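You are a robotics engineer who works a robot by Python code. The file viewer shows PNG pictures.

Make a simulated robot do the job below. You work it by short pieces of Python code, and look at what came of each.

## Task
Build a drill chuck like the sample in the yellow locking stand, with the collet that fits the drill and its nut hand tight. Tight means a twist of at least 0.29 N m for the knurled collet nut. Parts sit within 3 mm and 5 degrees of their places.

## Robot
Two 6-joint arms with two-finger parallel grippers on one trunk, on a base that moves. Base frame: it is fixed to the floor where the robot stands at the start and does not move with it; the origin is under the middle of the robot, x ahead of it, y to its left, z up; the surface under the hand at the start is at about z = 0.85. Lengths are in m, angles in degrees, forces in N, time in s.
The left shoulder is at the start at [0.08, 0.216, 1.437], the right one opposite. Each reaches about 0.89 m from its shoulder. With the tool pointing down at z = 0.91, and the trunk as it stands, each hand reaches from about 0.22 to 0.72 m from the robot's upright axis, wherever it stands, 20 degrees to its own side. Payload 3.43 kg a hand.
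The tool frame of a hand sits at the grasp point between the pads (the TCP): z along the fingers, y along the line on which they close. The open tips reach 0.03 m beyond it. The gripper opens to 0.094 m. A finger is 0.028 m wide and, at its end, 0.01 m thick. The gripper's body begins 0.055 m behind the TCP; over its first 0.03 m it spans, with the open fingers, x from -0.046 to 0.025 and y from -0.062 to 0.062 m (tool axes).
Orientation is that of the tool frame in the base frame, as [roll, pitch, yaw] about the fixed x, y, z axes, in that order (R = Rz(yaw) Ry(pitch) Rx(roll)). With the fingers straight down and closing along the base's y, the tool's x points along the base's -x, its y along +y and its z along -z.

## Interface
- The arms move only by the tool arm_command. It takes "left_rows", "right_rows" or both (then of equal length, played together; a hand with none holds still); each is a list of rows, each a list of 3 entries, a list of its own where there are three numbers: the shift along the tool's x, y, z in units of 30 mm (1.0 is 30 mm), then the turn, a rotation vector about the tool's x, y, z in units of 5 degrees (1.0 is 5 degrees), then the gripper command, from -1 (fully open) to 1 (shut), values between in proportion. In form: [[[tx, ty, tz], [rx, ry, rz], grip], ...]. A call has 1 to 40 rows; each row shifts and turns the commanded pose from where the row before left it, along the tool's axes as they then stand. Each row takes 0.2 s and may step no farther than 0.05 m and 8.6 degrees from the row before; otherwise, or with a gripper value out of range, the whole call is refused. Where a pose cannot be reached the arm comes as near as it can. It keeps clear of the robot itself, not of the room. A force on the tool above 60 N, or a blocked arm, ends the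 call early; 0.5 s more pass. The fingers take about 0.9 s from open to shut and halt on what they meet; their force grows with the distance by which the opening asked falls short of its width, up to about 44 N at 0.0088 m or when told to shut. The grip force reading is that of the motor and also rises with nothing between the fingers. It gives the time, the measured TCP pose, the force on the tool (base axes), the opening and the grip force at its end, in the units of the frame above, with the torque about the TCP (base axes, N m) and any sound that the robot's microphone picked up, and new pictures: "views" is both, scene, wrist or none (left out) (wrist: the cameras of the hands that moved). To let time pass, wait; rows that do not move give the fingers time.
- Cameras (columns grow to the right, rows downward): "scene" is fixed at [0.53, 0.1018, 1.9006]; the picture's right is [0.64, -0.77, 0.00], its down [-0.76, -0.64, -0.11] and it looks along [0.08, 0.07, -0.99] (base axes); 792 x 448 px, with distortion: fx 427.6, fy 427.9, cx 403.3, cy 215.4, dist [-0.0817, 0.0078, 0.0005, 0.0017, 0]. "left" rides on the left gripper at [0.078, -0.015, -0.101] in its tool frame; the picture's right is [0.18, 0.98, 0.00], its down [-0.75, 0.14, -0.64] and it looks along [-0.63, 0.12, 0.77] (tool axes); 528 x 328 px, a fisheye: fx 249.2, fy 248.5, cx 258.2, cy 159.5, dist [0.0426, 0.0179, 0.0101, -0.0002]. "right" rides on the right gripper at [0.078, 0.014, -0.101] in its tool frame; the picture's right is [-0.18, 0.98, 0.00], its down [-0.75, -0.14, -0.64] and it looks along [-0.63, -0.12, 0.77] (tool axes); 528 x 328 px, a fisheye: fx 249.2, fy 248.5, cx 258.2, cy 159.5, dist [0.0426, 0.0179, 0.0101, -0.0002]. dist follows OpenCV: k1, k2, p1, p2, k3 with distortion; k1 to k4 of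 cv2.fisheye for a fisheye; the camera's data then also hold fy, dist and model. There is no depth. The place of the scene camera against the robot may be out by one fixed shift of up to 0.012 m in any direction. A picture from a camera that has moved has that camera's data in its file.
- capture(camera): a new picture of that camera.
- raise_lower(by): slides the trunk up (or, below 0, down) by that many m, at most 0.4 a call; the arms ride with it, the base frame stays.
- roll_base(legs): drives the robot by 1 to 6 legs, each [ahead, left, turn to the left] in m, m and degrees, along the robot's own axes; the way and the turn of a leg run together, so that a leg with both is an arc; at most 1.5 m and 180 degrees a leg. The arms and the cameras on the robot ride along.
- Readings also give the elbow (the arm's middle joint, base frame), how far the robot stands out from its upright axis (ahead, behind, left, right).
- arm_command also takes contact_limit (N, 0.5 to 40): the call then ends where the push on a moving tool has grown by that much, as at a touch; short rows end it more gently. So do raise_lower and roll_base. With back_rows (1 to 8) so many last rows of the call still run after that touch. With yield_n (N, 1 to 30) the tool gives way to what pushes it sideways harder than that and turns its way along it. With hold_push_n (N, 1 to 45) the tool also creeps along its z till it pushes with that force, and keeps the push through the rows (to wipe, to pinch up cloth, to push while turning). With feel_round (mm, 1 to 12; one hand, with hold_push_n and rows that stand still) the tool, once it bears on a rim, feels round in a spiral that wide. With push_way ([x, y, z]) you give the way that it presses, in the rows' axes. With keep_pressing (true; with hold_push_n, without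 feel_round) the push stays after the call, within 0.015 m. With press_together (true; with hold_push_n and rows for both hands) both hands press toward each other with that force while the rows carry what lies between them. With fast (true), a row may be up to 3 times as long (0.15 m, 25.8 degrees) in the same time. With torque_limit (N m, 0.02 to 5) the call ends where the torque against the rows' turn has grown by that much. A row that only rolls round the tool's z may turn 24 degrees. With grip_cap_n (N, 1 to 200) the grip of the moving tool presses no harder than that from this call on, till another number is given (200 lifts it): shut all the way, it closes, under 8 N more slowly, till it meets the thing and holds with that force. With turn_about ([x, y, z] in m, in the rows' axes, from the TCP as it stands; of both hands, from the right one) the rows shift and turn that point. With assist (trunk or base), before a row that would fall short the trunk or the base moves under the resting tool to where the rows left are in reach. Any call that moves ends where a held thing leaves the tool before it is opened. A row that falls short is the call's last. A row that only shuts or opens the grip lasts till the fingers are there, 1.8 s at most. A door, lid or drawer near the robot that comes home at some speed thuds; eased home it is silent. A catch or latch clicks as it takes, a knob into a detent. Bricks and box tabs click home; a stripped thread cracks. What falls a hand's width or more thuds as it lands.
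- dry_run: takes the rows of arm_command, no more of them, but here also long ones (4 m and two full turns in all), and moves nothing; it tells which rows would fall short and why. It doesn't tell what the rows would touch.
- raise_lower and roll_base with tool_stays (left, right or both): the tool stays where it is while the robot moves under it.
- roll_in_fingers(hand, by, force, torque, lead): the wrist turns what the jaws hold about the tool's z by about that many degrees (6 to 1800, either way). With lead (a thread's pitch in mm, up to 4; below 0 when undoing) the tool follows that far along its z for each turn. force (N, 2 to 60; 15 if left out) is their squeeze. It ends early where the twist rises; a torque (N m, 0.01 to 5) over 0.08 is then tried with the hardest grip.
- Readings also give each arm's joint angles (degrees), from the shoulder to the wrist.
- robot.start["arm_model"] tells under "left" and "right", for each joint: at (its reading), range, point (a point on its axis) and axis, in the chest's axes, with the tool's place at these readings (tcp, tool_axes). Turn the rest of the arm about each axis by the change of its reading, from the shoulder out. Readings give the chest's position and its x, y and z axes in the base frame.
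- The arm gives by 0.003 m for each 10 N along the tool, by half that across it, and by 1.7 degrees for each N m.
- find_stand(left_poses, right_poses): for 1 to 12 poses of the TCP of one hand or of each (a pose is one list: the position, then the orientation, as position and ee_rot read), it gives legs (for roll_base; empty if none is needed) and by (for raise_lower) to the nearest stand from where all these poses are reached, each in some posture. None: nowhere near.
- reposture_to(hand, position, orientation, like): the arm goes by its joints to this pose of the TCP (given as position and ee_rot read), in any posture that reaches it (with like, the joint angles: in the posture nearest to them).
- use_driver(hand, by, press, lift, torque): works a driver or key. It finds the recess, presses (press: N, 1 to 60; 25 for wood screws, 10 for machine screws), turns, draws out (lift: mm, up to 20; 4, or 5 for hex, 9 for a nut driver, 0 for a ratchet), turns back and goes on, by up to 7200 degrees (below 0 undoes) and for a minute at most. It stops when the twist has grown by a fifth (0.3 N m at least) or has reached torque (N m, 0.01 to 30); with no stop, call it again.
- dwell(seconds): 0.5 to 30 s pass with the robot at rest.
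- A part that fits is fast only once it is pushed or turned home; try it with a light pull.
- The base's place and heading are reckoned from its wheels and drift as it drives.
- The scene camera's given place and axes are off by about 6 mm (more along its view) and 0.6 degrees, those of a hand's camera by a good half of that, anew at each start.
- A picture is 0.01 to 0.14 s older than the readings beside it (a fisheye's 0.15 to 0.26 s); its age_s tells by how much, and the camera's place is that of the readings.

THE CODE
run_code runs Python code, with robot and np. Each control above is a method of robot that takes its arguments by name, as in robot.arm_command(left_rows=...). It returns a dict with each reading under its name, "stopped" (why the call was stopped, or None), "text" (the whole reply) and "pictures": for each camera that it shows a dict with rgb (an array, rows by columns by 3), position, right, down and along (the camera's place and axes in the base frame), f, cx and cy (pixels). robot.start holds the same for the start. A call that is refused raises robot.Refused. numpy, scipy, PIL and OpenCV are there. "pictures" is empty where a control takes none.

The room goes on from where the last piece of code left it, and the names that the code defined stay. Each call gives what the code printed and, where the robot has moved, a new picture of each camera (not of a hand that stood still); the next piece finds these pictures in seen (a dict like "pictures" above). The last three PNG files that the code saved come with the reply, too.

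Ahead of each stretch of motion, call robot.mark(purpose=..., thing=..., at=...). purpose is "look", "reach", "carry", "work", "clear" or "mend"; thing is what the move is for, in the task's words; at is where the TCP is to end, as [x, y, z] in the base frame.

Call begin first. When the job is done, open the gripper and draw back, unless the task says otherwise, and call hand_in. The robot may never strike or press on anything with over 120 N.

Request:
begin()

```text
The code runs in /workdir/runs/start0.
clock: 0.0
left_position: [0.5037, 0.3486, 0.9986]
left_ee_rot: [179.9, 0.2, 180.0]
left_ft_force: [-0.4, -0.9, 0.2]
left_wrist_torque: [-0.01, 0.0, -0.02]
left_gripper_width: 0.0941
left_gripper_force: 0.0
left_joint angles: [17.3, 17.0, 0.0, 98.4, 0.0, -115.2, -17.3]
left_elbow: [0.2153, 0.2549, 1.1007]
right_position: [0.5257, -0.0787, 0.9995]
right_ee_rot: [179.9, 0.1, -179.9]
right_ft_force: [0.2, 0.0, -0.3]
right_wrist_torque: [-0.01, 0.0, -0.01]
right_gripper_width: 0.094
right_gripper_force: 0.0
right_joint angles: [-17.1, 20.4, 0.0, 93.5, 0.0, -113.9, 17.1]
right_elbow: [0.2344, -0.1691, 1.1117]
trunk travel left (down, up): [-0.768, 0.072]
robot x, y, heading: [0.0069, -0.0006, 0.1]
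stands out: [0.575, 0.332, 0.41, 0.304]
chest position: [-0.0006, -0.0009, 1.437]
chest axes: [[1.0, 0.0, -0.0002], [0.0, 1.0, -0.0001], [0.0002, 0.0001, 1.0]]
at 0 s; pictures: scene, right, left
```

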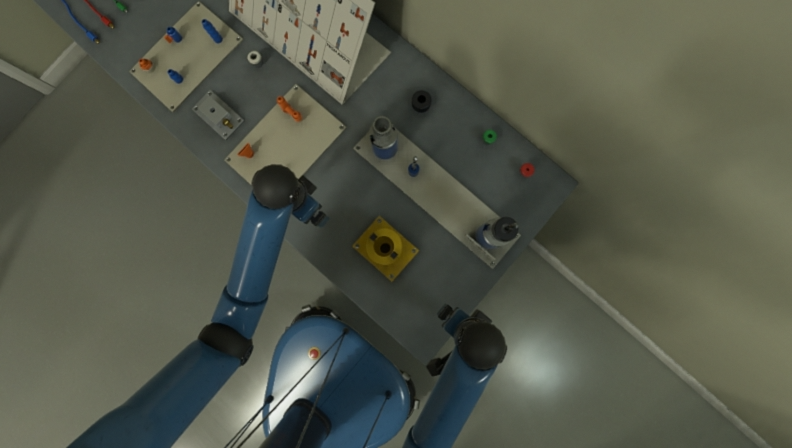

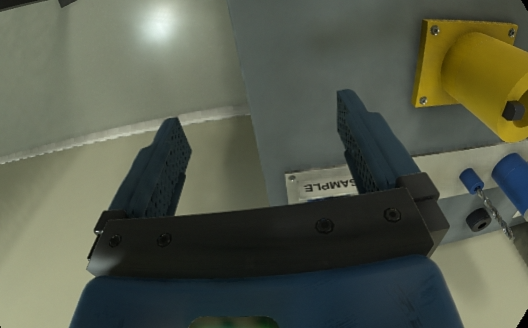

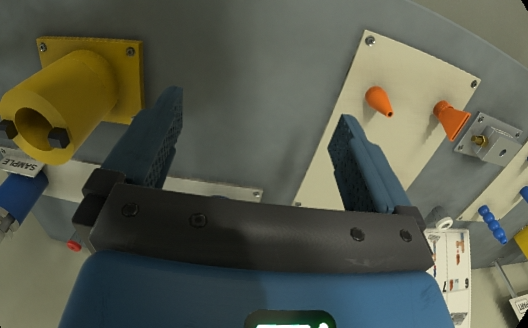

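```python
from PIL import Image
import cv2, json
print({k:(v if k not in('pictures','text') else None) for k,v in robot.start.items()})
for k,p in robot.start['pictures'].items():
    print(k,{a:b for a,b in p.items() if a!='rgb'})
def crop(img,box,s,name):
    x0,y0,x1,y1=box
    im=Image.fromarray(img).crop(box).resize(((x1-x0)*s,(y1-y0)*s),Image.BICUBIC)
    im.save(name)
ims=[robot.capture(camera='scene')['pictures']['scene'] for i in range(8)]
sc=ims[0]
avg=np.mean([i['rgb'].astype(float) for i in ims],0)
avg=np.clip((avg/255)**0.75*255*1.15,0,255).astype(np.uint8)
crop(avg,(340,70,560,300),5,'a.png')
crop(avg,(350,80,450,190),10,'b.png')
crop(avg,(450,190,540,280),10,'c.png')
```

```text
{'stopped': None, 'text': None, 'clock': 0.0, 'left_position': [0.5037, 0.3486, 0.9986], 'left_ee_rot': [179.9, 0.2, 180.0], 'left_ft_force': [-0.4, -0.9, 0.2], 'left_wrist_torque': [-0.01, 0.0, -0.02], 'left_gripper_width': 0.0941, 'left_gripper_force': 0.0, 'left_joint angles': [17.3, 17.0, 0.0, 98.4, 0.0, -115.2, -17.3], 'left_elbow': [0.2153, 0.2549, 1.1007], 'right_position': [0.5257, -0.0787, 0.9995], 'right_ee_rot': [179.9, 0.1, -179.9], 'right_ft_force': [0.2, 0.0, -0.3], 'right_wrist_torque': [-0.01, 0.0, -0.01], 'right_gripper_width': 0.094, 'right_gripper_force': 0.0, 'right_joint angles': [-17.1, 20.4, 0.0, 93.5, 0.0, -113.9, 17.1], 'right_elbow': [0.2344, -0.1691, 1.1117], 'trunk travel left (down, up)': [-0.768, 0.072], 'robot x, y, heading': [0.0069, -0.0006, 0.1], 'stands out': [0.575, 0.332, 0.41, 0.304], 'chest position': [-0.0006, -0.0009, 1.437], 'chest axes': [[1.0, 0.0, -0.0002], [0.0, 1.0, -0.0001], [0.0002, 0.0001, 1.0]], 'pictures': None, 'arm_model': {'left': {'at': [17.31, 16.95, 0.0, 98.44, 0.0, -115.16, -17.31], 'range': [[-107.0, 107.0], [-66.0, 124.0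], [0.0, 0.0], [2.0, 147.0], [-164.0, 164.0], [-115.0, 115.0], [-172.0, 172.0]], 'point': [[0.0796, 0.2155, 0.1021], [0.0797, 0.2155, 0.0002], [0.1099, 0.225, -0.1038], [0.2144, 0.2575, -0.3356], [0.3172, 0.2896, -0.3255], [0.5034, 0.3476, -0.2328], [0.5037, 0.3477, -0.3028]], 'axis': [[-0.0002, -0.0001, 1.0], [0.2975, -0.9547, 0.0], [0.0, 0.0, 0.0], [0.2975, -0.9547, 0.0], [-0.8624, -0.2688, -0.429], [0.2975, -0.9547, 0.0], [-0.004, -0.0013, 1.0]], 'slides': [False, False, False, False, False, False, False], 'tcp': [0.5043, 0.3479, -0.4378], 'tool_axes': [[-1.0, -0.0001, -0.004], [-0.0001, 1.0, 0.0013], [0.004, 0.0013, -1.0]]}, 'right': {'at': [-17.09, 20.41, 0.0, 93.52, 0.0, -113.93, 17.09], 'range': [[-107.0, 107.0], [-66.0, 124.0], [0.0, 0.0], [2.0, 147.0], [-164.0, 164.0], [-115.0, 115.0], [-172.0, 172.0]], 'point': [[0.0796, -0.2157, 0.1021], [0.0797, -0.2157, 0.0002], [0.1159, -0.2046, -0.1017], [0.2337, -0.1683, -0.3265], [0.3368, -0.1366, -0.3191], [0.5255, -0.0786, -0.2315], [0.5255, -0.0786, -0.3015]], 'axis': [[0.0002, 0.0001, -1.0], [0.2939, -0.9558, 0.0], [0.0, 0.0, 0.0], [0.2939, -0.9558, 0.0], [0.8736, 0.2687, 0.4058], [0.2939, -0.9558, 0.0001], [0.0002, 0.0, -1.0]], 'slides': [False, False, False, False, False, False, False], 'tcp': [0.5255, -0.0786, -0.4365], 'tool_axes': [[-1.0, 0.0, -0.0002], [0.0, 1.0, 0.0], [0.0002, 0.0, -1.0]]}}}
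scene {'position': array([0.53  , 0.1018, 1.9006]), 'right': array([ 0.6425, -0.7663,  0.    ]), 'down': array([-0.7616, -0.6385, -0.1109]), 'along': array([ 0.0849,  0.0712, -0.9938]), 'f': 427.6, 'cx': 403.3, 'cy': 215.4, 'fy': 427.9, 'dist': array([-0.0817,  0.0078,  0.0005,  0.0017,  0.    ]), 'model': 'radial', 'age_s': 0.034}
right {'position': array([ 0.4486, -0.0638,  1.101 ]), 'right': array([ 1.840e-01,  9.829e-01, -5.000e-04]), 'down': array([ 0.7545, -0.1408,  0.641 ]), 'along': array([ 0.63  , -0.1183, -0.7675]), 'f': 249.2, 'cx': 258.2, 'cy': 159.5, 'fy': 248.5, 'dist': array([ 0.0426,  0.0179,  0.0101, -0.0002]), 'model': 'fisheye', 'age_s': 0.207}
left {'position': array([0.4272, 0.3329, 1.0969]), 'right': array([-0.1825,  0.9832,  0.0013]), 'down': array([0.7522, 0.1388, 0.6441]), 'along': array([ 0.6331,  0.1185, -0.7649]), 'f': 249.2, 'cx': 258.2, 'cy': 159.5, 'fy': 248.5, 'dist': array([ 0.0426,  0.0179,  0.0101, -0.0002]), 'model': 'fisheye', 'age_s': 0.213}
at 0 s; pictures: a.png, b.png, c.png
```

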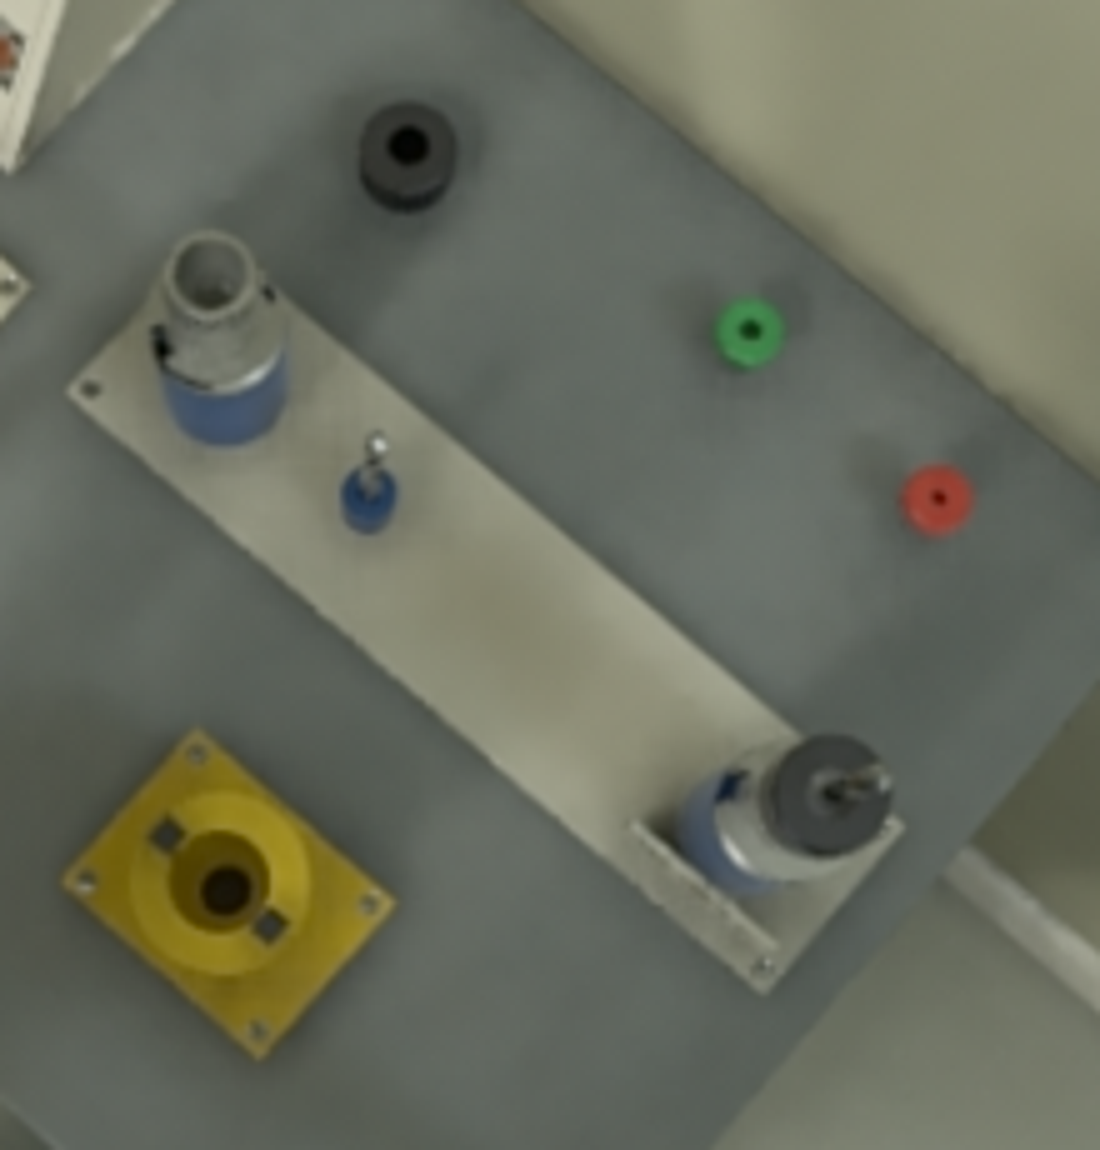

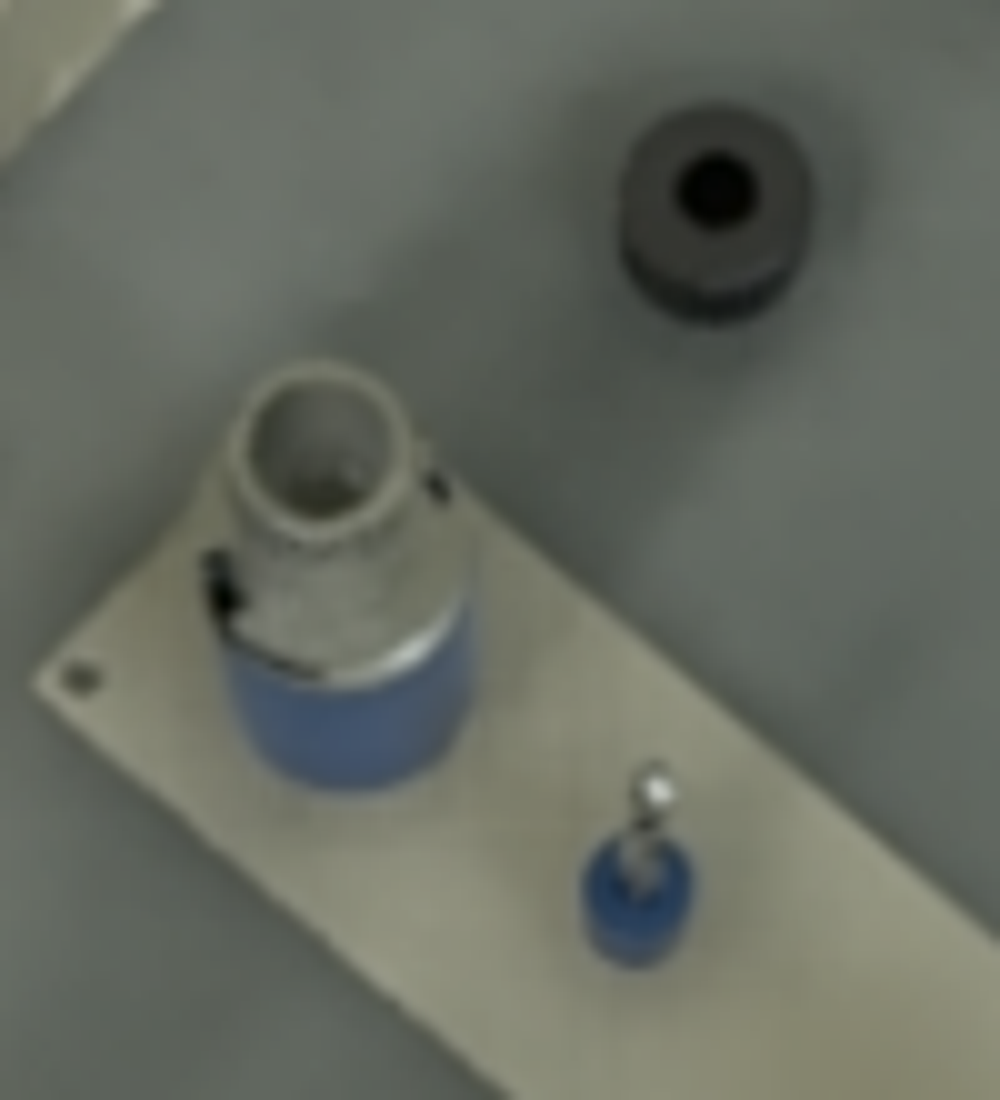

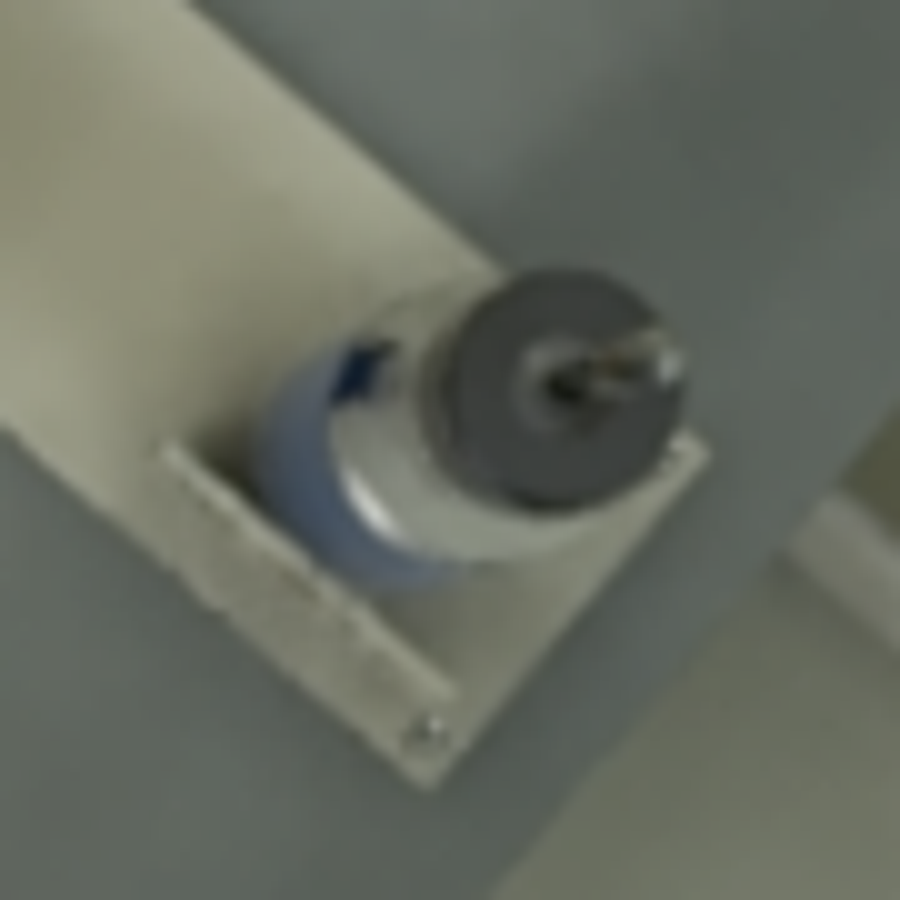

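```python
def grab(cam,n=6):
    ims=[robot.capture(camera=cam)['pictures'][cam] for i in range(n)]
    p=dict(ims[-1]); p['rgb']=np.mean([i['rgb'].astype(float) for i in ims],0)
    return p
def g8(img,g=0.75,k=1.1):
    return np.clip((np.asarray(img,float)/255)**g*255*k,0,255).astype(np.uint8)
S0=grab('scene',12);R0=grab('right');L0=grab('left')
Image.fromarray(g8(R0['rgb'])[::-1,::-1]).resize((528*3,328*3),Image.BICUBIC).save('a.png')
Image.fromarray(g8(L0['rgb'])[::-1,::-1]).resize((528*3,328*3),Image.BICUBIC).save('b.png')
crop(g8(S0['rgb']),(120,0,400,200),5,'c.png')
```

```text
at 0 s; pictures: a.png, b.png, c.png
```

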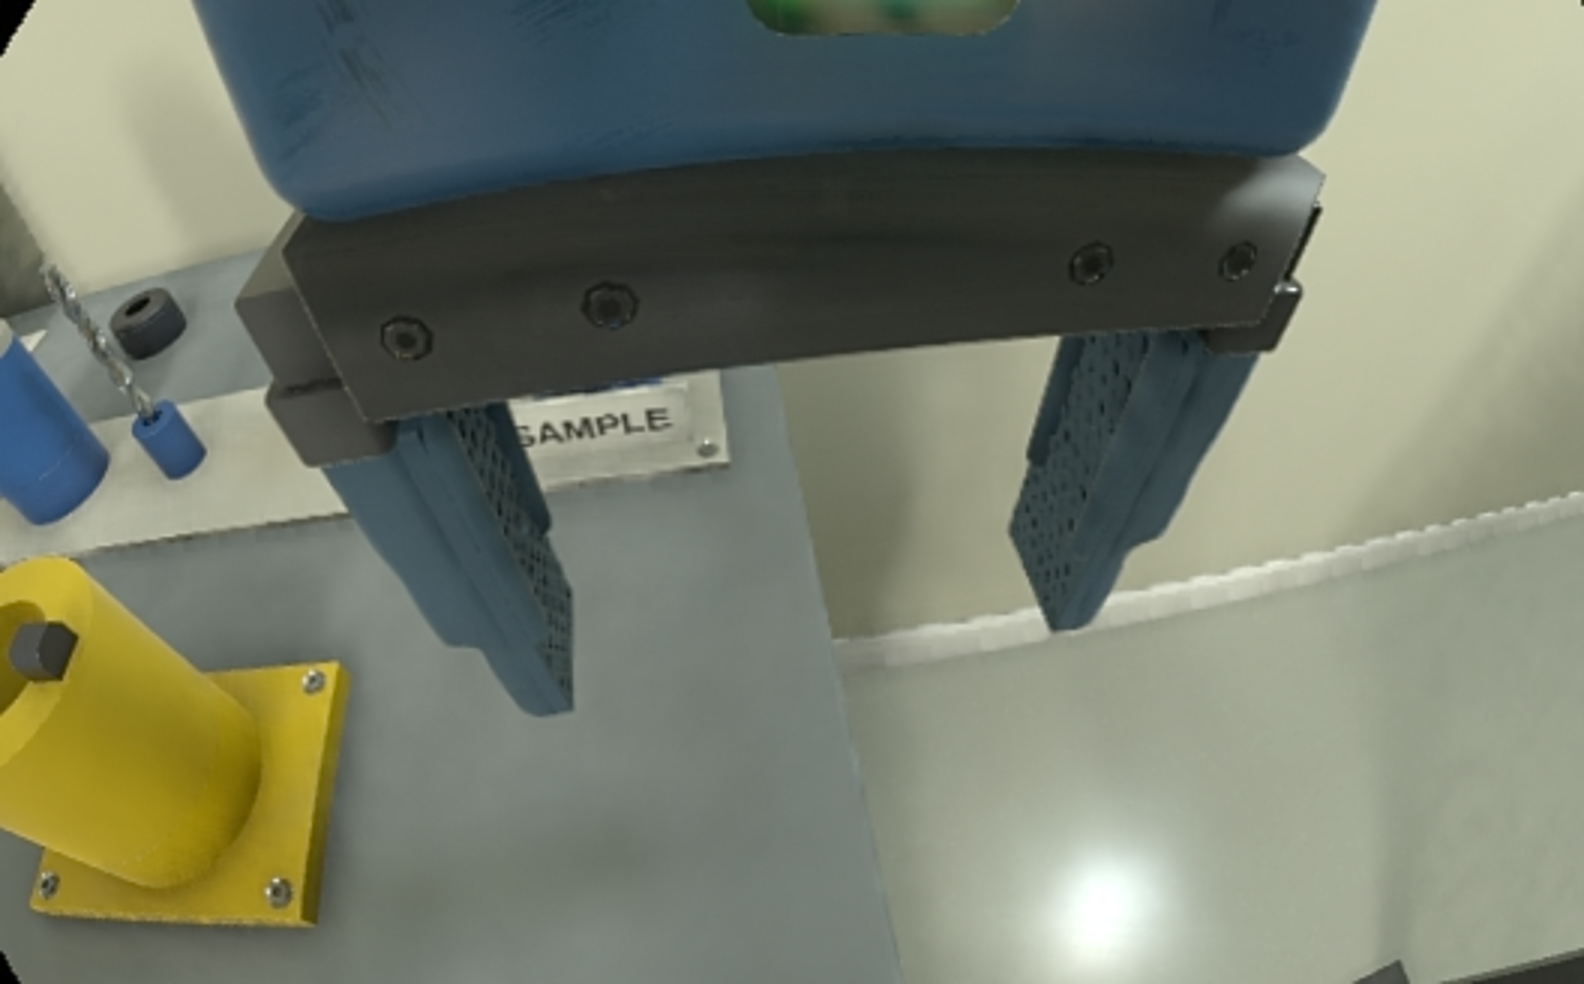

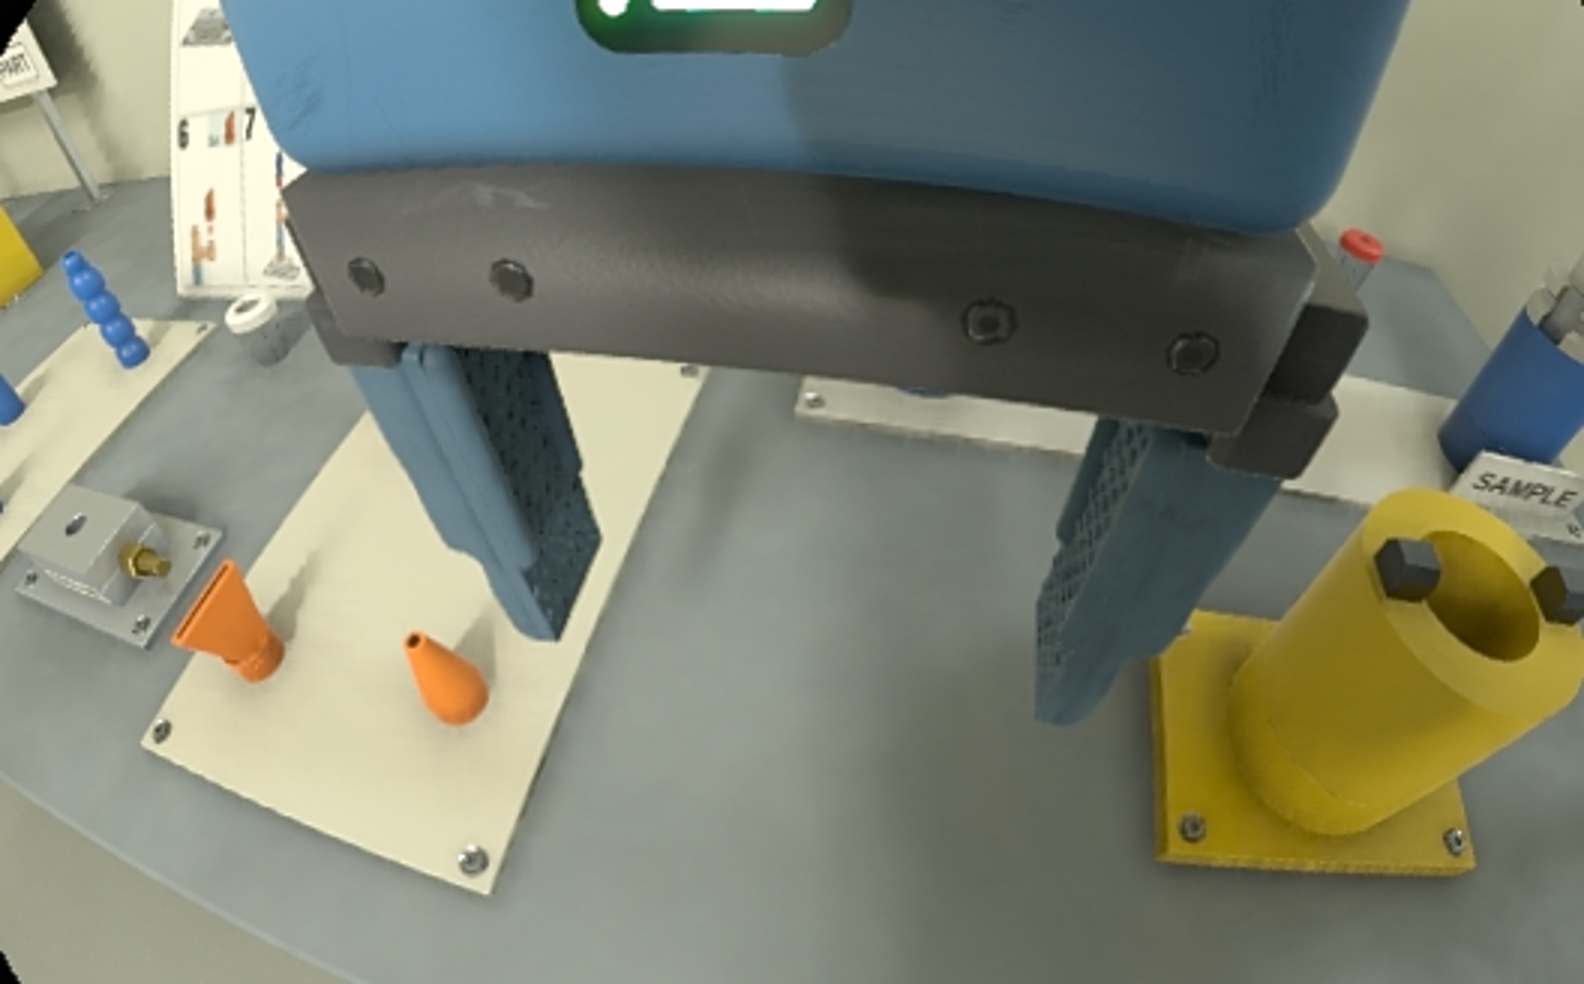

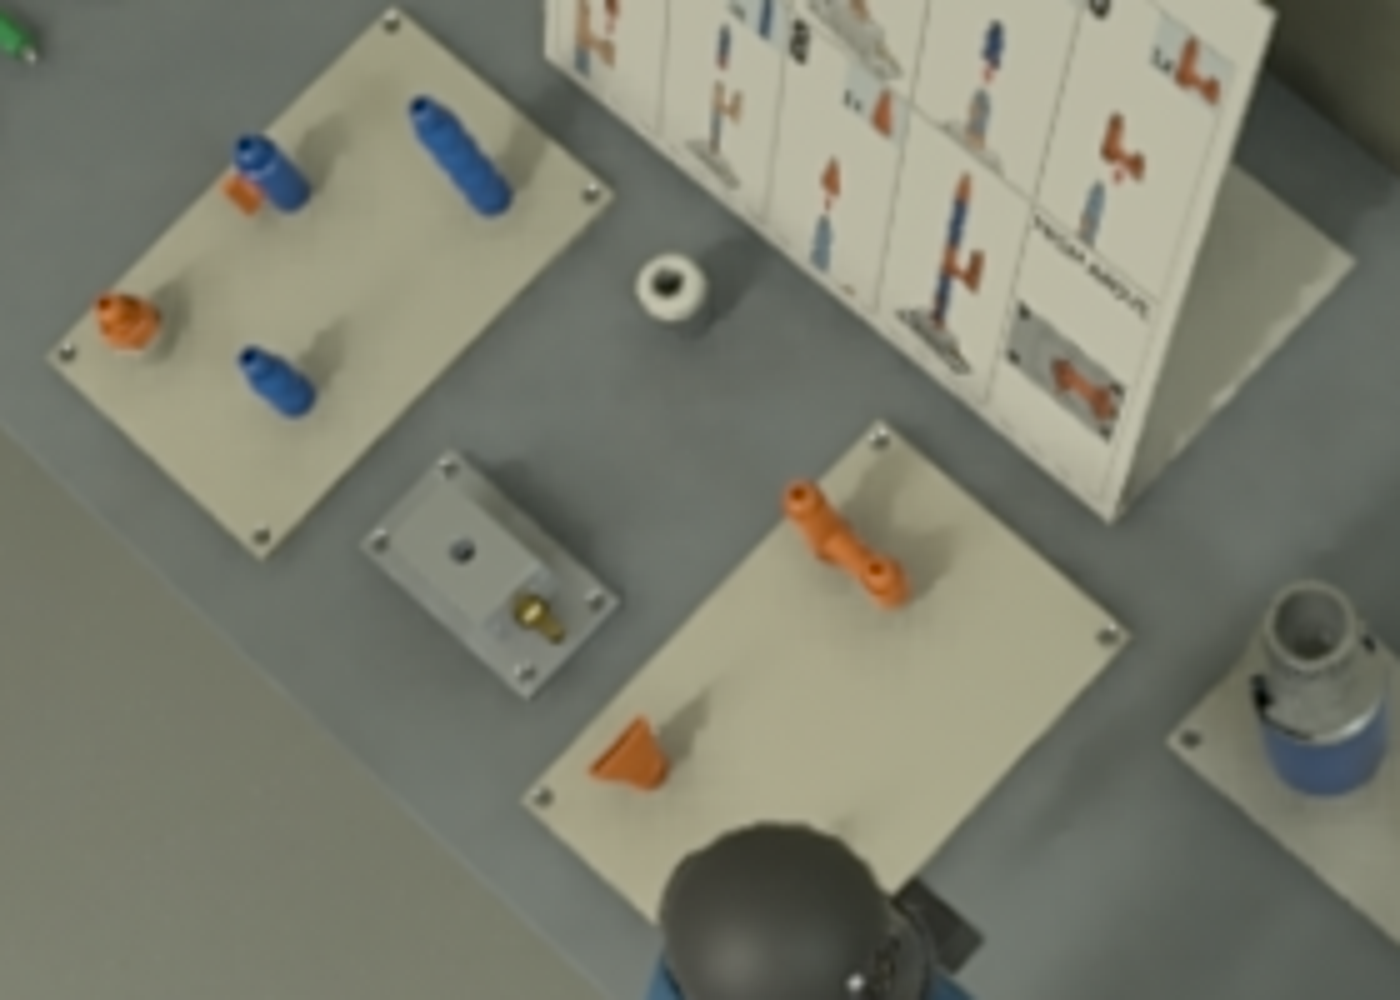

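```python
from scipy.spatial.transform import Rotation as Rot
from scipy.optimize import least_squares
def KK(p): return np.array([[p['f'],0,p['cx']],[0,p.get('fy',p['f']),p['cy']],[0,0,1.]])
def RR(p):
    M=np.array([p['right'],p['down'],p['along']],float).T
    u,s,vt=np.linalg.svd(M); return u@vt
def ray(p,uv):
    uv=np.array(uv,float).reshape(-1,1,2)
    if p['model']=='fisheye': n=cv2.fisheye.undistortPoints(uv,KK(p),np.array(p['dist'],float))
    else: n=cv2.undistortPoints(uv,KK(p),np.array(p['dist'],float))
    n=n.reshape(-1,2); d=np.c_[n,np.ones(len(n))]@RR(p).T
    d/=np.linalg.norm(d,axis=1)[:,None]
    return d[0] if len(d)==1 else d
def proj(p,X):
    X=np.array(X,float).reshape(-1,3); c=(X-p['position'])@RR(p)
    if p['model']=='fisheye':
        r=np.hypot(c[:,0],c[:,1]); th=np.arctan2(r,c[:,2]); k=p['dist']
        td=th*(1+k[0]*th**2+k[1]*th**4+k[2]*th**6+k[3]*th**8); s=td/np.maximum(r,1e-12)
        uv=np.c_[p['f']*c[:,0]*s+p['cx'],p['fy']*c[:,1]*s+p['cy']]
    else:
        uv=cv2.projectPoints(c,np.zeros(3),np.zeros(3),KK(p),np.array(p['dist'],float))[0].reshape(-1,2)
    return uv[0] if len(uv)==1 else uv
def atz(p,uv,z):
    d=ray(p,uv); return p['position']+d*(z-p['position'][2])/d[2]
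def tri(obs):
    A=np.zeros((3,3));b=np.zeros(3)
    for p,uv in obs:
        d=ray(p,uv);M=np.eye(3)-np.outer(d,d);A+=M;b+=M@p['position']
    X=np.linalg.solve(A,b)
    return X.round(4),[ (proj(p,X)-uv).round(1) for p,uv in obs]
np.set_printoptions(suppress=True,precision=4,linewidth=150)
def w3(x,y): return np.array([528-x/3-0.5,328-y/3-0.5])
def s5(x,y,x0=340,y0=70,s=5): return np.array([x0+x/s-0.5,y0+y/s-0.5])
print('stand screw -x -y',tri([(R0,w3(279,891)),(L0,w3(1455,841))]),tri([(R0,w3(279,891)),(L0,w3(1455,841)),(S0,s5(258,1032))]))
print('stand screw +x -y',tri([(R0,w3(314,681)),(S0,s5(370,904))]))
print('stand screw -x +y',tri([(L0,w3(1192,827)),(S0,s5(86,881))]))
print('dog -y',tri([(R0,w3(35,648)),(L0,w3(1570,590)),(S0,s5(269,927))]))
print('dog +y',tri([(L0,w3(1415,566)),(S0,s5(167,834))]))
print('plate screw',tri([(R0,w3(707,447)),(S0,s5(763,966)),(L0,w3(1574,529))]))
print('plate screw2',tri([(L0,w3(813,401)),(S0,s5(91,389))]))
print('drill top',tri([(R0,w3(50,270)),(S0,s5(376,444))]))
print('drill socket top',tri([(R0,w3(152,417)),(S0,s5(369,492))]))
print('nut top',tri([(R0,w3(138,306)),(S0,s5(408,146))]))
print('red top',tri([(L0,w3(1363,240)),(S0,s5(939,497))]))
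print('white top',tri([(L0,w3(250,309)),(S0,s5(668,284,120,0))]))
for n,uv,z in [('green',s5(750,330),0.89),('holder',s5(210,276),0.99),('sample',s5(833,793),1.0),('stand',s5(219,881),0.95)]:
    print(n,atz(S0,uv,z))
```

```text
stand screw -x -y (array([0.5061, 0.1073, 0.8638]), [array([-0.1, -1.4]), array([0.1, 1.3])]) (array([0.4995, 0.1062, 0.8667]), [array([ 1.3, -7.1]), array([-3.6, -3.7]), array([ 2.6, -4.2])])
stand screw +x -y (array([0.5744, 0.0983, 0.8803]), [array([ 4.1, -4.9]), array([ 2.9, -0.6])])
stand screw -x +y (array([0.4964, 0.2187, 0.8716]), [array([-4.2, -7. ]), array([ 0.5, -3.3])])
dog -y (array([0.5397, 0.1313, 0.967 ]), [array([ 2.9, -7.6]), array([-5.6, -3.3]), array([ 2.5, -4. ])])
dog +y (array([0.5365, 0.1936, 0.9681]), [array([-5.1, -5.7]), array([ 0.1, -2.7])])
plate screw (array([ 0.6775, -0.0598,  0.8631]), [array([ 1.3, -4.1]), array([ 1.5, -3.6]), array([-4.4, -1.7])])
plate screw2 (array([0.676 , 0.3745, 0.8686]), [array([-1.9, -0.7]), array([-0.8, -0.8])])
drill top (array([0.7236, 0.2237, 0.9931]), [array([ 3.9, -2.9]), array([ 2.9, -0.3])])
drill socket top (array([0.7223, 0.2237, 0.9036]), [array([ 3.2, -2.8]), array([ 2.7, -0.4])])
nut top (array([0.87  , 0.3218, 0.8928]), [array([ 2.4, -1.8]), array([ 2.5, -0.2])])
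red top (array([0.9   , 0.0224, 0.8917]), [array([-2.6, -1.9]), array([-0.7, -2.7])])
white top (array([0.685 , 0.7244, 0.8918]), [array([ 2.2, -0.4]), array([ 1.7, -0. ])])
green [0.902  0.1391 0.89  ]
holder [0.731  0.3331 0.99  ]
sample [ 0.7262 -0.018   1.    ]
stand [0.5309 0.1605 0.95  ]
at 0 s; pictures: none, as the robot has not moved
```

```python
AM=robot.start['arm_model']
def fk(h,q,pts=False):
    m=AM[h];T=np.eye(4);P=[]
    for i in range(7):
        a=np.array(m['axis'][i],float);p=np.array(m['point'][i])
        P.append(T[:3,:3]@p+T[:3,3])
        if np.linalg.norm(a)<.5: continue
        R=Rot.from_rotvec(a/np.linalg.norm(a)*np.radians(q[i]-m['at'][i])).as_matrix()
        A=np.eye(4);A[:3,:3]=R;A[:3,3]=p-R@p;T=T@A
    r=(T[:3,:3]@m['tcp']+T[:3,3],T[:3,:3]@np.array(m['tool_axes']).T)
    return r+(np.array(P),) if pts else r
def ik(h,pos,R,chest,q0=None):
    m=AM[h];idx=[0,1,3,4,5,6];rg=np.array(m['range'])[idx]
    q0=np.array(m['at'] if q0 is None else q0,float)
    def f(x):
        q=q0.copy();q[idx]=x;p,Rr=fk(h,q)
        return np.r_[(p+chest-pos)*1000,np.degrees(Rot.from_matrix(Rr@R.T).as_rotvec())*3]
    s=least_squares(f,np.clip(q0[idx],rg[:,0]+1,rg[:,1]-1),bounds=(rg[:,0],rg[:,1]))
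    q=q0.copy();q[idx]=s.x
    return q.round(0),round(np.linalg.norm(s.fun),1),(fk(h,q,True)[2][3]+chest).round(2)
RD=np.diag([-1.,1,-1])
def ori(head,tilt): return (Rot.from_euler('z',head,degrees=True)*Rot.from_euler('y',-tilt,degrees=True)).as_matrix()@RD
for nm,p,hd,tl,ch in [
 ('holder',[.742,.335,.99],15,25,[0,0,1.437]),('holder',[.742,.335,.99],15,25,[0,0,1.5]),('holder up',[.742,.335,1.11],15,25,[0,0,1.437]),
 ('stand up',[.545,.162,1.11],-47,25,[0,0,1.437]),('stand up',[.545,.162,1.11],-47,25,[0,0,1.5]),('stand',[.545,.162,1.01],-47,25,[0,0,1.437]),
 ('stand up',[.545,.162,1.11],-32,30,[0,0,1.437]),('holder',[.742,.335,.99],30,30,[0,0,1.437]),
 ('green',[.915,.14,.895],-6,30,[.2,0,1.437]),('green',[.915,.14,.895],-16,30,[.22,.1,1.437]),
 ('collet in',[.545,.162,1.08],-10,30,[.2,0,1.437]),('collet in',[.545,.162,1.08],-30,30,[.22,.1,1.437]),('collet in',[.545,.162,1.08],-30,30,[.22,.1,1.5]),
 ('drill in',[.545,.162,1.13],-10,30,[.2,0,1.5]),('drill in',[.545,.162,1.13],-30,30,[.22,.1,1.5]),
 ('nut',[.885,.32,.9],0,0,[.2,0,1.37]),('nut',[.885,.32,.9],0,0,[.22,.1,1.437]),
 ('nut over',[.545,.162,1.16],0,0,[-.1,.1,1.505])]:
    print(nm,hd,tl,ch,ik('left',np.array(p),ori(hd,tl),np.array(ch)))
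print('table edge',atz(S0,(290,243),.85),atz(S0,(578,182),.85),atz(L0,w3(200,900),.85),atz(R0,w3(830,640),.85))
print('base front',[atz(S0,(368,338),z) for z in (.15,.3)])
print('card',atz(S0,(342,104),.85),atz(S0,(390,52),.85),[atz(S0,(375,3),z) for z in (1.05,1.1)])
Image.fromarray(g8(S0['rgb'],.6)).resize((1584,896),Image.BICUBIC).save('a.png')
```

```text
holder 15 25 [0, 0, 1.437] (array([ 10.,  41.,   0.,  53.,  -2., -69.,   6.]), np.float64(0.0), array([0.34, 0.26, 1.19]))
holder 15 25 [0, 0, 1.5] (array([ 10.,  45.,   0.,  35.,  -3., -55.,   7.]), np.float64(0.0), array([0.36, 0.26, 1.27]))
holder up 15 25 [0, 0, 1.437] (array([ 10.,  44.,   0.,  69.,  -2., -88.,   5.]), np.float64(0.0), array([0.36, 0.26, 1.2 ]))
stand up -47 25 [0, 0, 1.437] (array([   1.,   18.,    0.,  115.,   20., -115.,  -37.]), np.float64(0.0), array([0.23, 0.22, 1.11]))
stand up -47 25 [0, 0, 1.5] (array([   1.,   13.,    0.,  109.,   19., -105.,  -41.]), np.float64(0.0), array([0.2 , 0.22, 1.16]))
stand -47 25 [0, 0, 1.437] (array([  1.,  11.,   0., 105.,  19., -99., -43.]), np.float64(0.0), array([0.18, 0.22, 1.09]))
stand up -32 30 [0, 0, 1.437] (array([   0.,   14.,    0.,  120.,   16., -107.,  -24.]), np.float64(0.0), array([0.2 , 0.22, 1.09]))
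holder 30 30 [0, 0, 1.437] (array([  7.,  39.,   0.,  55., -12., -67.,  25.]), np.float64(0.0), array([0.34, 0.25, 1.18]))
green -6 30 [0.2, 0, 1.437] (array([ -7.,  33.,   0.,  49.,  -1., -52.,   1.]), np.float64(0.0), array([0.51, 0.19, 1.15]))
green -16 30 [0.22, 0.1, 1.437] (array([-16.,  33.,   0.,  49.,   0., -52.,  -0.]), np.float64(0.0), array([0.52, 0.25, 1.15]))
collet in -10 30 [0.2, 0, 1.437] (array([ -12.,  -19.,    0.,  147.,   -1., -100.,    2.]), np.float64(20.5), array([0.2 , 0.23, 1.08]))
collet in -30 30 [0.22, 0.1, 1.437] (array([ -33.,  -17.,    0.,  147.,   -2., -100.,    3.]), np.float64(7.8), array([0.24, 0.36, 1.08]))
collet in -30 30 [0.22, 0.1, 1.5] (array([-33., -24.,   0., 140.,  -2., -85.,   3.]), np.float64(0.0), array([0.2 , 0.38, 1.15]))
drill in -10 30 [0.2, 0, 1.5] (array([-12., -22.,   0., 147.,  -1., -96.,   2.]), np.float64(11.4), array([0.18, 0.24, 1.15]))
drill in -30 30 [0.22, 0.1, 1.5] (array([-33., -20.,   0., 147.,  -2., -97.,   3.]), np.float64(0.0), array([0.22, 0.36, 1.15]))
nut 0 0 [0.2, 0, 1.37] (array([ 10.,  50.,   0.,  37.,   0., -86., -10.]), np.float64(0.0), array([0.58, 0.27, 1.16]))
nut 0 0 [0.22, 0.1, 1.437] (array([  0.,  45.,   0.,  33.,   0., -78.,  -0.]), np.float64(0.0), array([0.58, 0.32, 1.21]))
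nut over 0 0 [-0.1, 0.1, 1.505] (array([ -15.,   44.,    0.,   69.,    0., -114.,   15.]), np.float64(0.0), array([0.25, 0.24, 1.27]))
table edge [0.3873 0.3478 0.85  ] [ 0.9683 -0.1064  0.85  ] [0.4053 0.5545 0.85  ] [ 0.5862 -0.0983  0.85  ]
base front [array([0.2086, 0.0179, 0.15  ]), array([0.2361, 0.0251, 0.3   ])]
card [0.739  0.4826 0.85  ] [0.9268 0.4803 0.85  ] [array([0.918 , 0.5077, 1.05  ]), array([0.8952, 0.4839, 1.1   ])]
at 0 s; pictures: a.png
```

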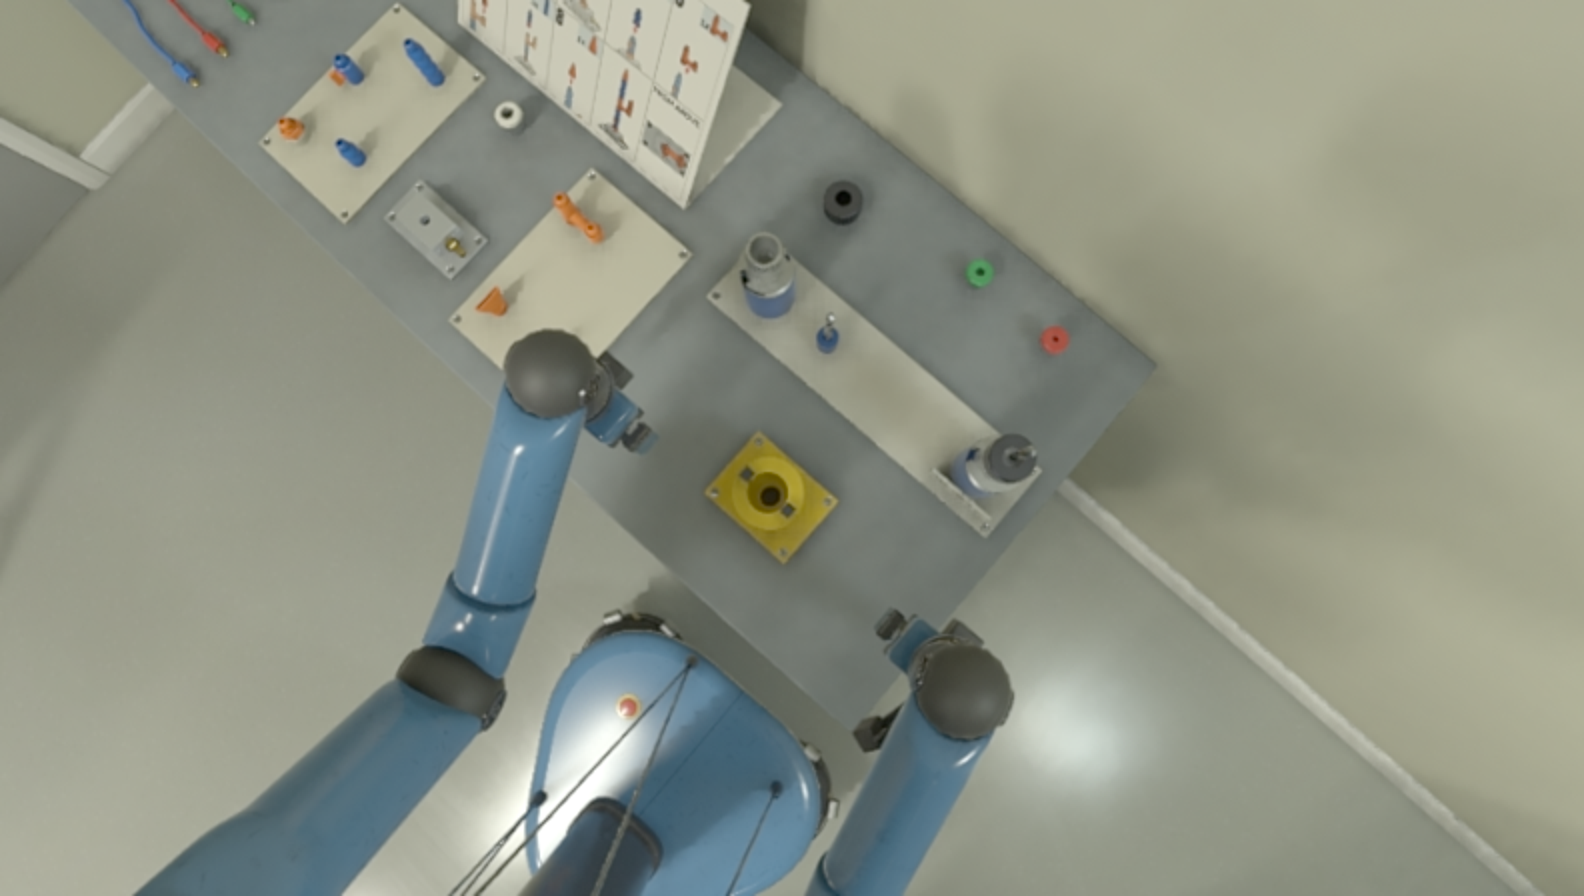

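```python
from scipy.spatial.transform import Slerp
from scipy.interpolate import PchipInterpolator
last=robot.start
def pose(h,r=None):
    r=r or last
    return np.array(r[h+'_position']),Rot.from_euler('xyz',r[h+'_ee_rot'],degrees=True).as_matrix()
def show(r,h='left'):
    print(r['stopped'],{k:r[k] for k in r if k.startswith(h) or k in('chest position','robot x, y, heading','clock')})
    for l in r['text'].split('\n'):
        if not l.startswith(('left_','right_','chest','robot x','clock','stands out','trunk travel')): print('  ',l)
def plan(p0,R0_,wps,g0,v=0.16,w=32,n=None,blend=0.0):
    """wps: list of (pos,R,grip); smooth polyline with rounded corners"""
    P=[np.array(p0,float)]+[np.array(a[0],float) for a in wps];Rs=Rot.from_matrix([R0_]+[a[1] for a in wps]);G=[g0]+[a[2] for a in wps]
    T=[0]
    for i in range(1,len(P)):
        T.append(T[-1]+max(np.linalg.norm(P[i]-P[i-1])/v,np.degrees((Rs[i]*Rs[i-1].inv()).magnitude())/w,1e-3))
    T=np.array(T);P=np.array(P)
    if n is None: n=max(int(np.ceil(T[-1]/0.2))+2,2)
    wt=np.minimum(np.minimum(np.arange(1,n+1),np.arange(n,0,-1)),3.);s=np.cumsum(wt)/wt.sum()*T[-1];s[-1]=T[-1]
    sl=Slerp(T,Rs);out=[]
    for t in s:
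        b=min(blend,t,T[-1]-t);tt=np.clip(t+np.linspace(-b,b,9),0,T[-1])
        out.append((np.array([np.interp(tt,T,P[:,k]).mean() for k in range(3)]),sl(tt).mean().as_matrix(),float(np.interp(t,T,G))))
    return out
def torows(p,R,path):
    rows=[]
    for q,Q,g in path:
        rows.append([(R.T@(q-p)/0.03).tolist(),(np.degrees(Rot.from_matrix(R.T@Q).as_rotvec())/5).tolist(),float(np.clip(g,-1,1))]);p,R=q,Q
    return rows
GR={'left':-1,'right':-1}
def gw(w): return 1-2*w/0.094
def move(h,wps,v=0.16,w=32,blend=0.25,dry=False,n=None,**kw):
    global last
    p,R=pose(h);rows=torows(p,R,plan(p,R,wps,GR[h],v,w,n,blend))
    if dry: print(len(rows),robot.dry_run(**{h+'_rows':rows})['text']);return
    last=robot.arm_command(**{h+'_rows':rows},**kw);GR[h]=rows[-1][2];show(last,h)
    p,R=pose(h);print('err mm',((p-wps[-1][0])*1000).round(1),'deg',np.degrees(Rot.from_matrix(R@wps[-1][1].T).as_rotvec()).round(2))
    return last
def view(p,name='a.png',s=3,box=None,g=.75):
    im=Image.fromarray(g8(p['rgb'],g)[::-1,::-1].copy()) if p['model']=='fisheye' else Image.fromarray(g8(p['rgb'],g))
    if box: im=im.crop(box)
    im.resize((im.width*s,im.height*s),Image.BICUBIC).save(name)
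for hd,tl,p in [(-42,30,[.545,.162,1.15]),(20,30,[.735,.324,1.02]),(20,30,[.735,.324,1.15])]:
    for z in (1.437,1.497): print(z,ik('left',np.array(p),ori(hd,tl),np.array([0,0,z])))
robot.mark(purpose='reach',thing='tool holder of the drill chuck',at=[0.697,0.31,1.10])
last=robot.raise_lower(by=0.06);show(last)
R1=grab('right');L1=grab('left')
move('left',[([0.697,0.31,1.10],ori(20,30),-1)],dry=True)
```

```text
1.437 (array([   2.,   19.,    0.,  120.,   23., -115.,  -30.]), np.float64(1.6), array([0.23, 0.22, 1.11]))
1.497 (array([   2.,   14.,    0.,  116.,   21., -106.,  -34.]), np.float64(0.0), array([0.2 , 0.22, 1.15]))
1.437 (array([  7.,  37.,   0.,  65.,  -7., -73.,  13.]), np.float64(0.0), array([0.32, 0.25, 1.17]))
1.497 (array([  7.,  37.,   0.,  55.,  -7., -62.,  14.]), np.float64(0.0), array([0.32, 0.25, 1.23]))
1.437 (array([  7.,  43.,   0.,  78.,  -6., -92.,  11.]), np.float64(0.0), array([0.35, 0.25, 1.2 ]))
1.497 (array([  7.,  39.,   0.,  74.,  -6., -83.,  12.]), np.float64(0.0), array([0.33, 0.25, 1.24]))
None {'clock': 1.3, 'left_position': [0.5038, 0.3475, 1.0578], 'left_ee_rot': [179.9, 0.2, 180.0], 'left_ft_force': [0.3, 0.2, -0.6], 'left_wrist_torque': [0.0, 0.01, 0.0], 'left_gripper_width': 0.0941, 'left_gripper_force': 0.1, 'left_joint angles': [17.3, 16.9, 0.0, 98.4, 0.0, -115.1, -17.3], 'left_elbow': [0.2163, 0.2552, 1.1619], 'robot x, y, heading': [0.0069, -0.0006, 0.1], 'chest position': [0.0002, -0.0002, 1.4974]}
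9 every row is in reach
at 1 s; pictures: scene, right, left
```

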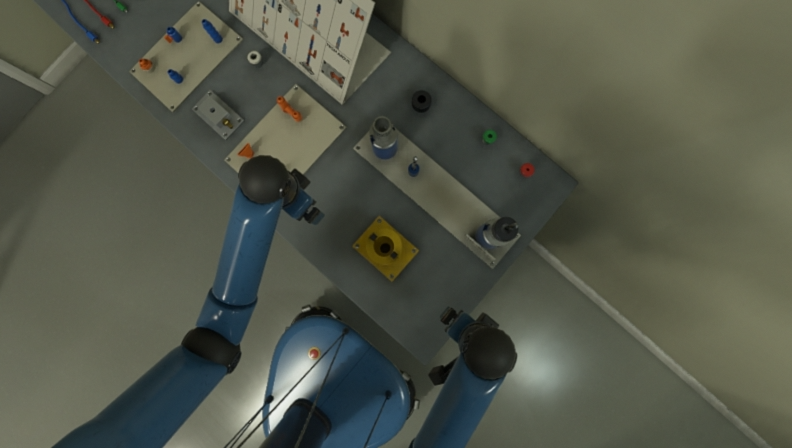

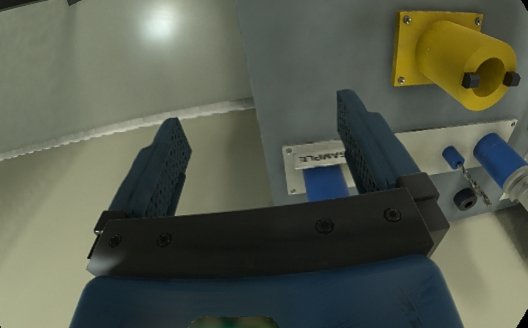

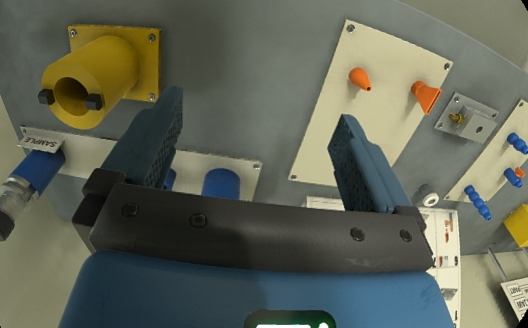

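```python
view(R1,'a.png',6,(0,100,260,328));view(L1,'b.png',6,(260,70,528,328));view(L1,'c.png',6,(0,70,260,328))
```

```text
at 1 s; pictures: a.png, b.png, c.png
```

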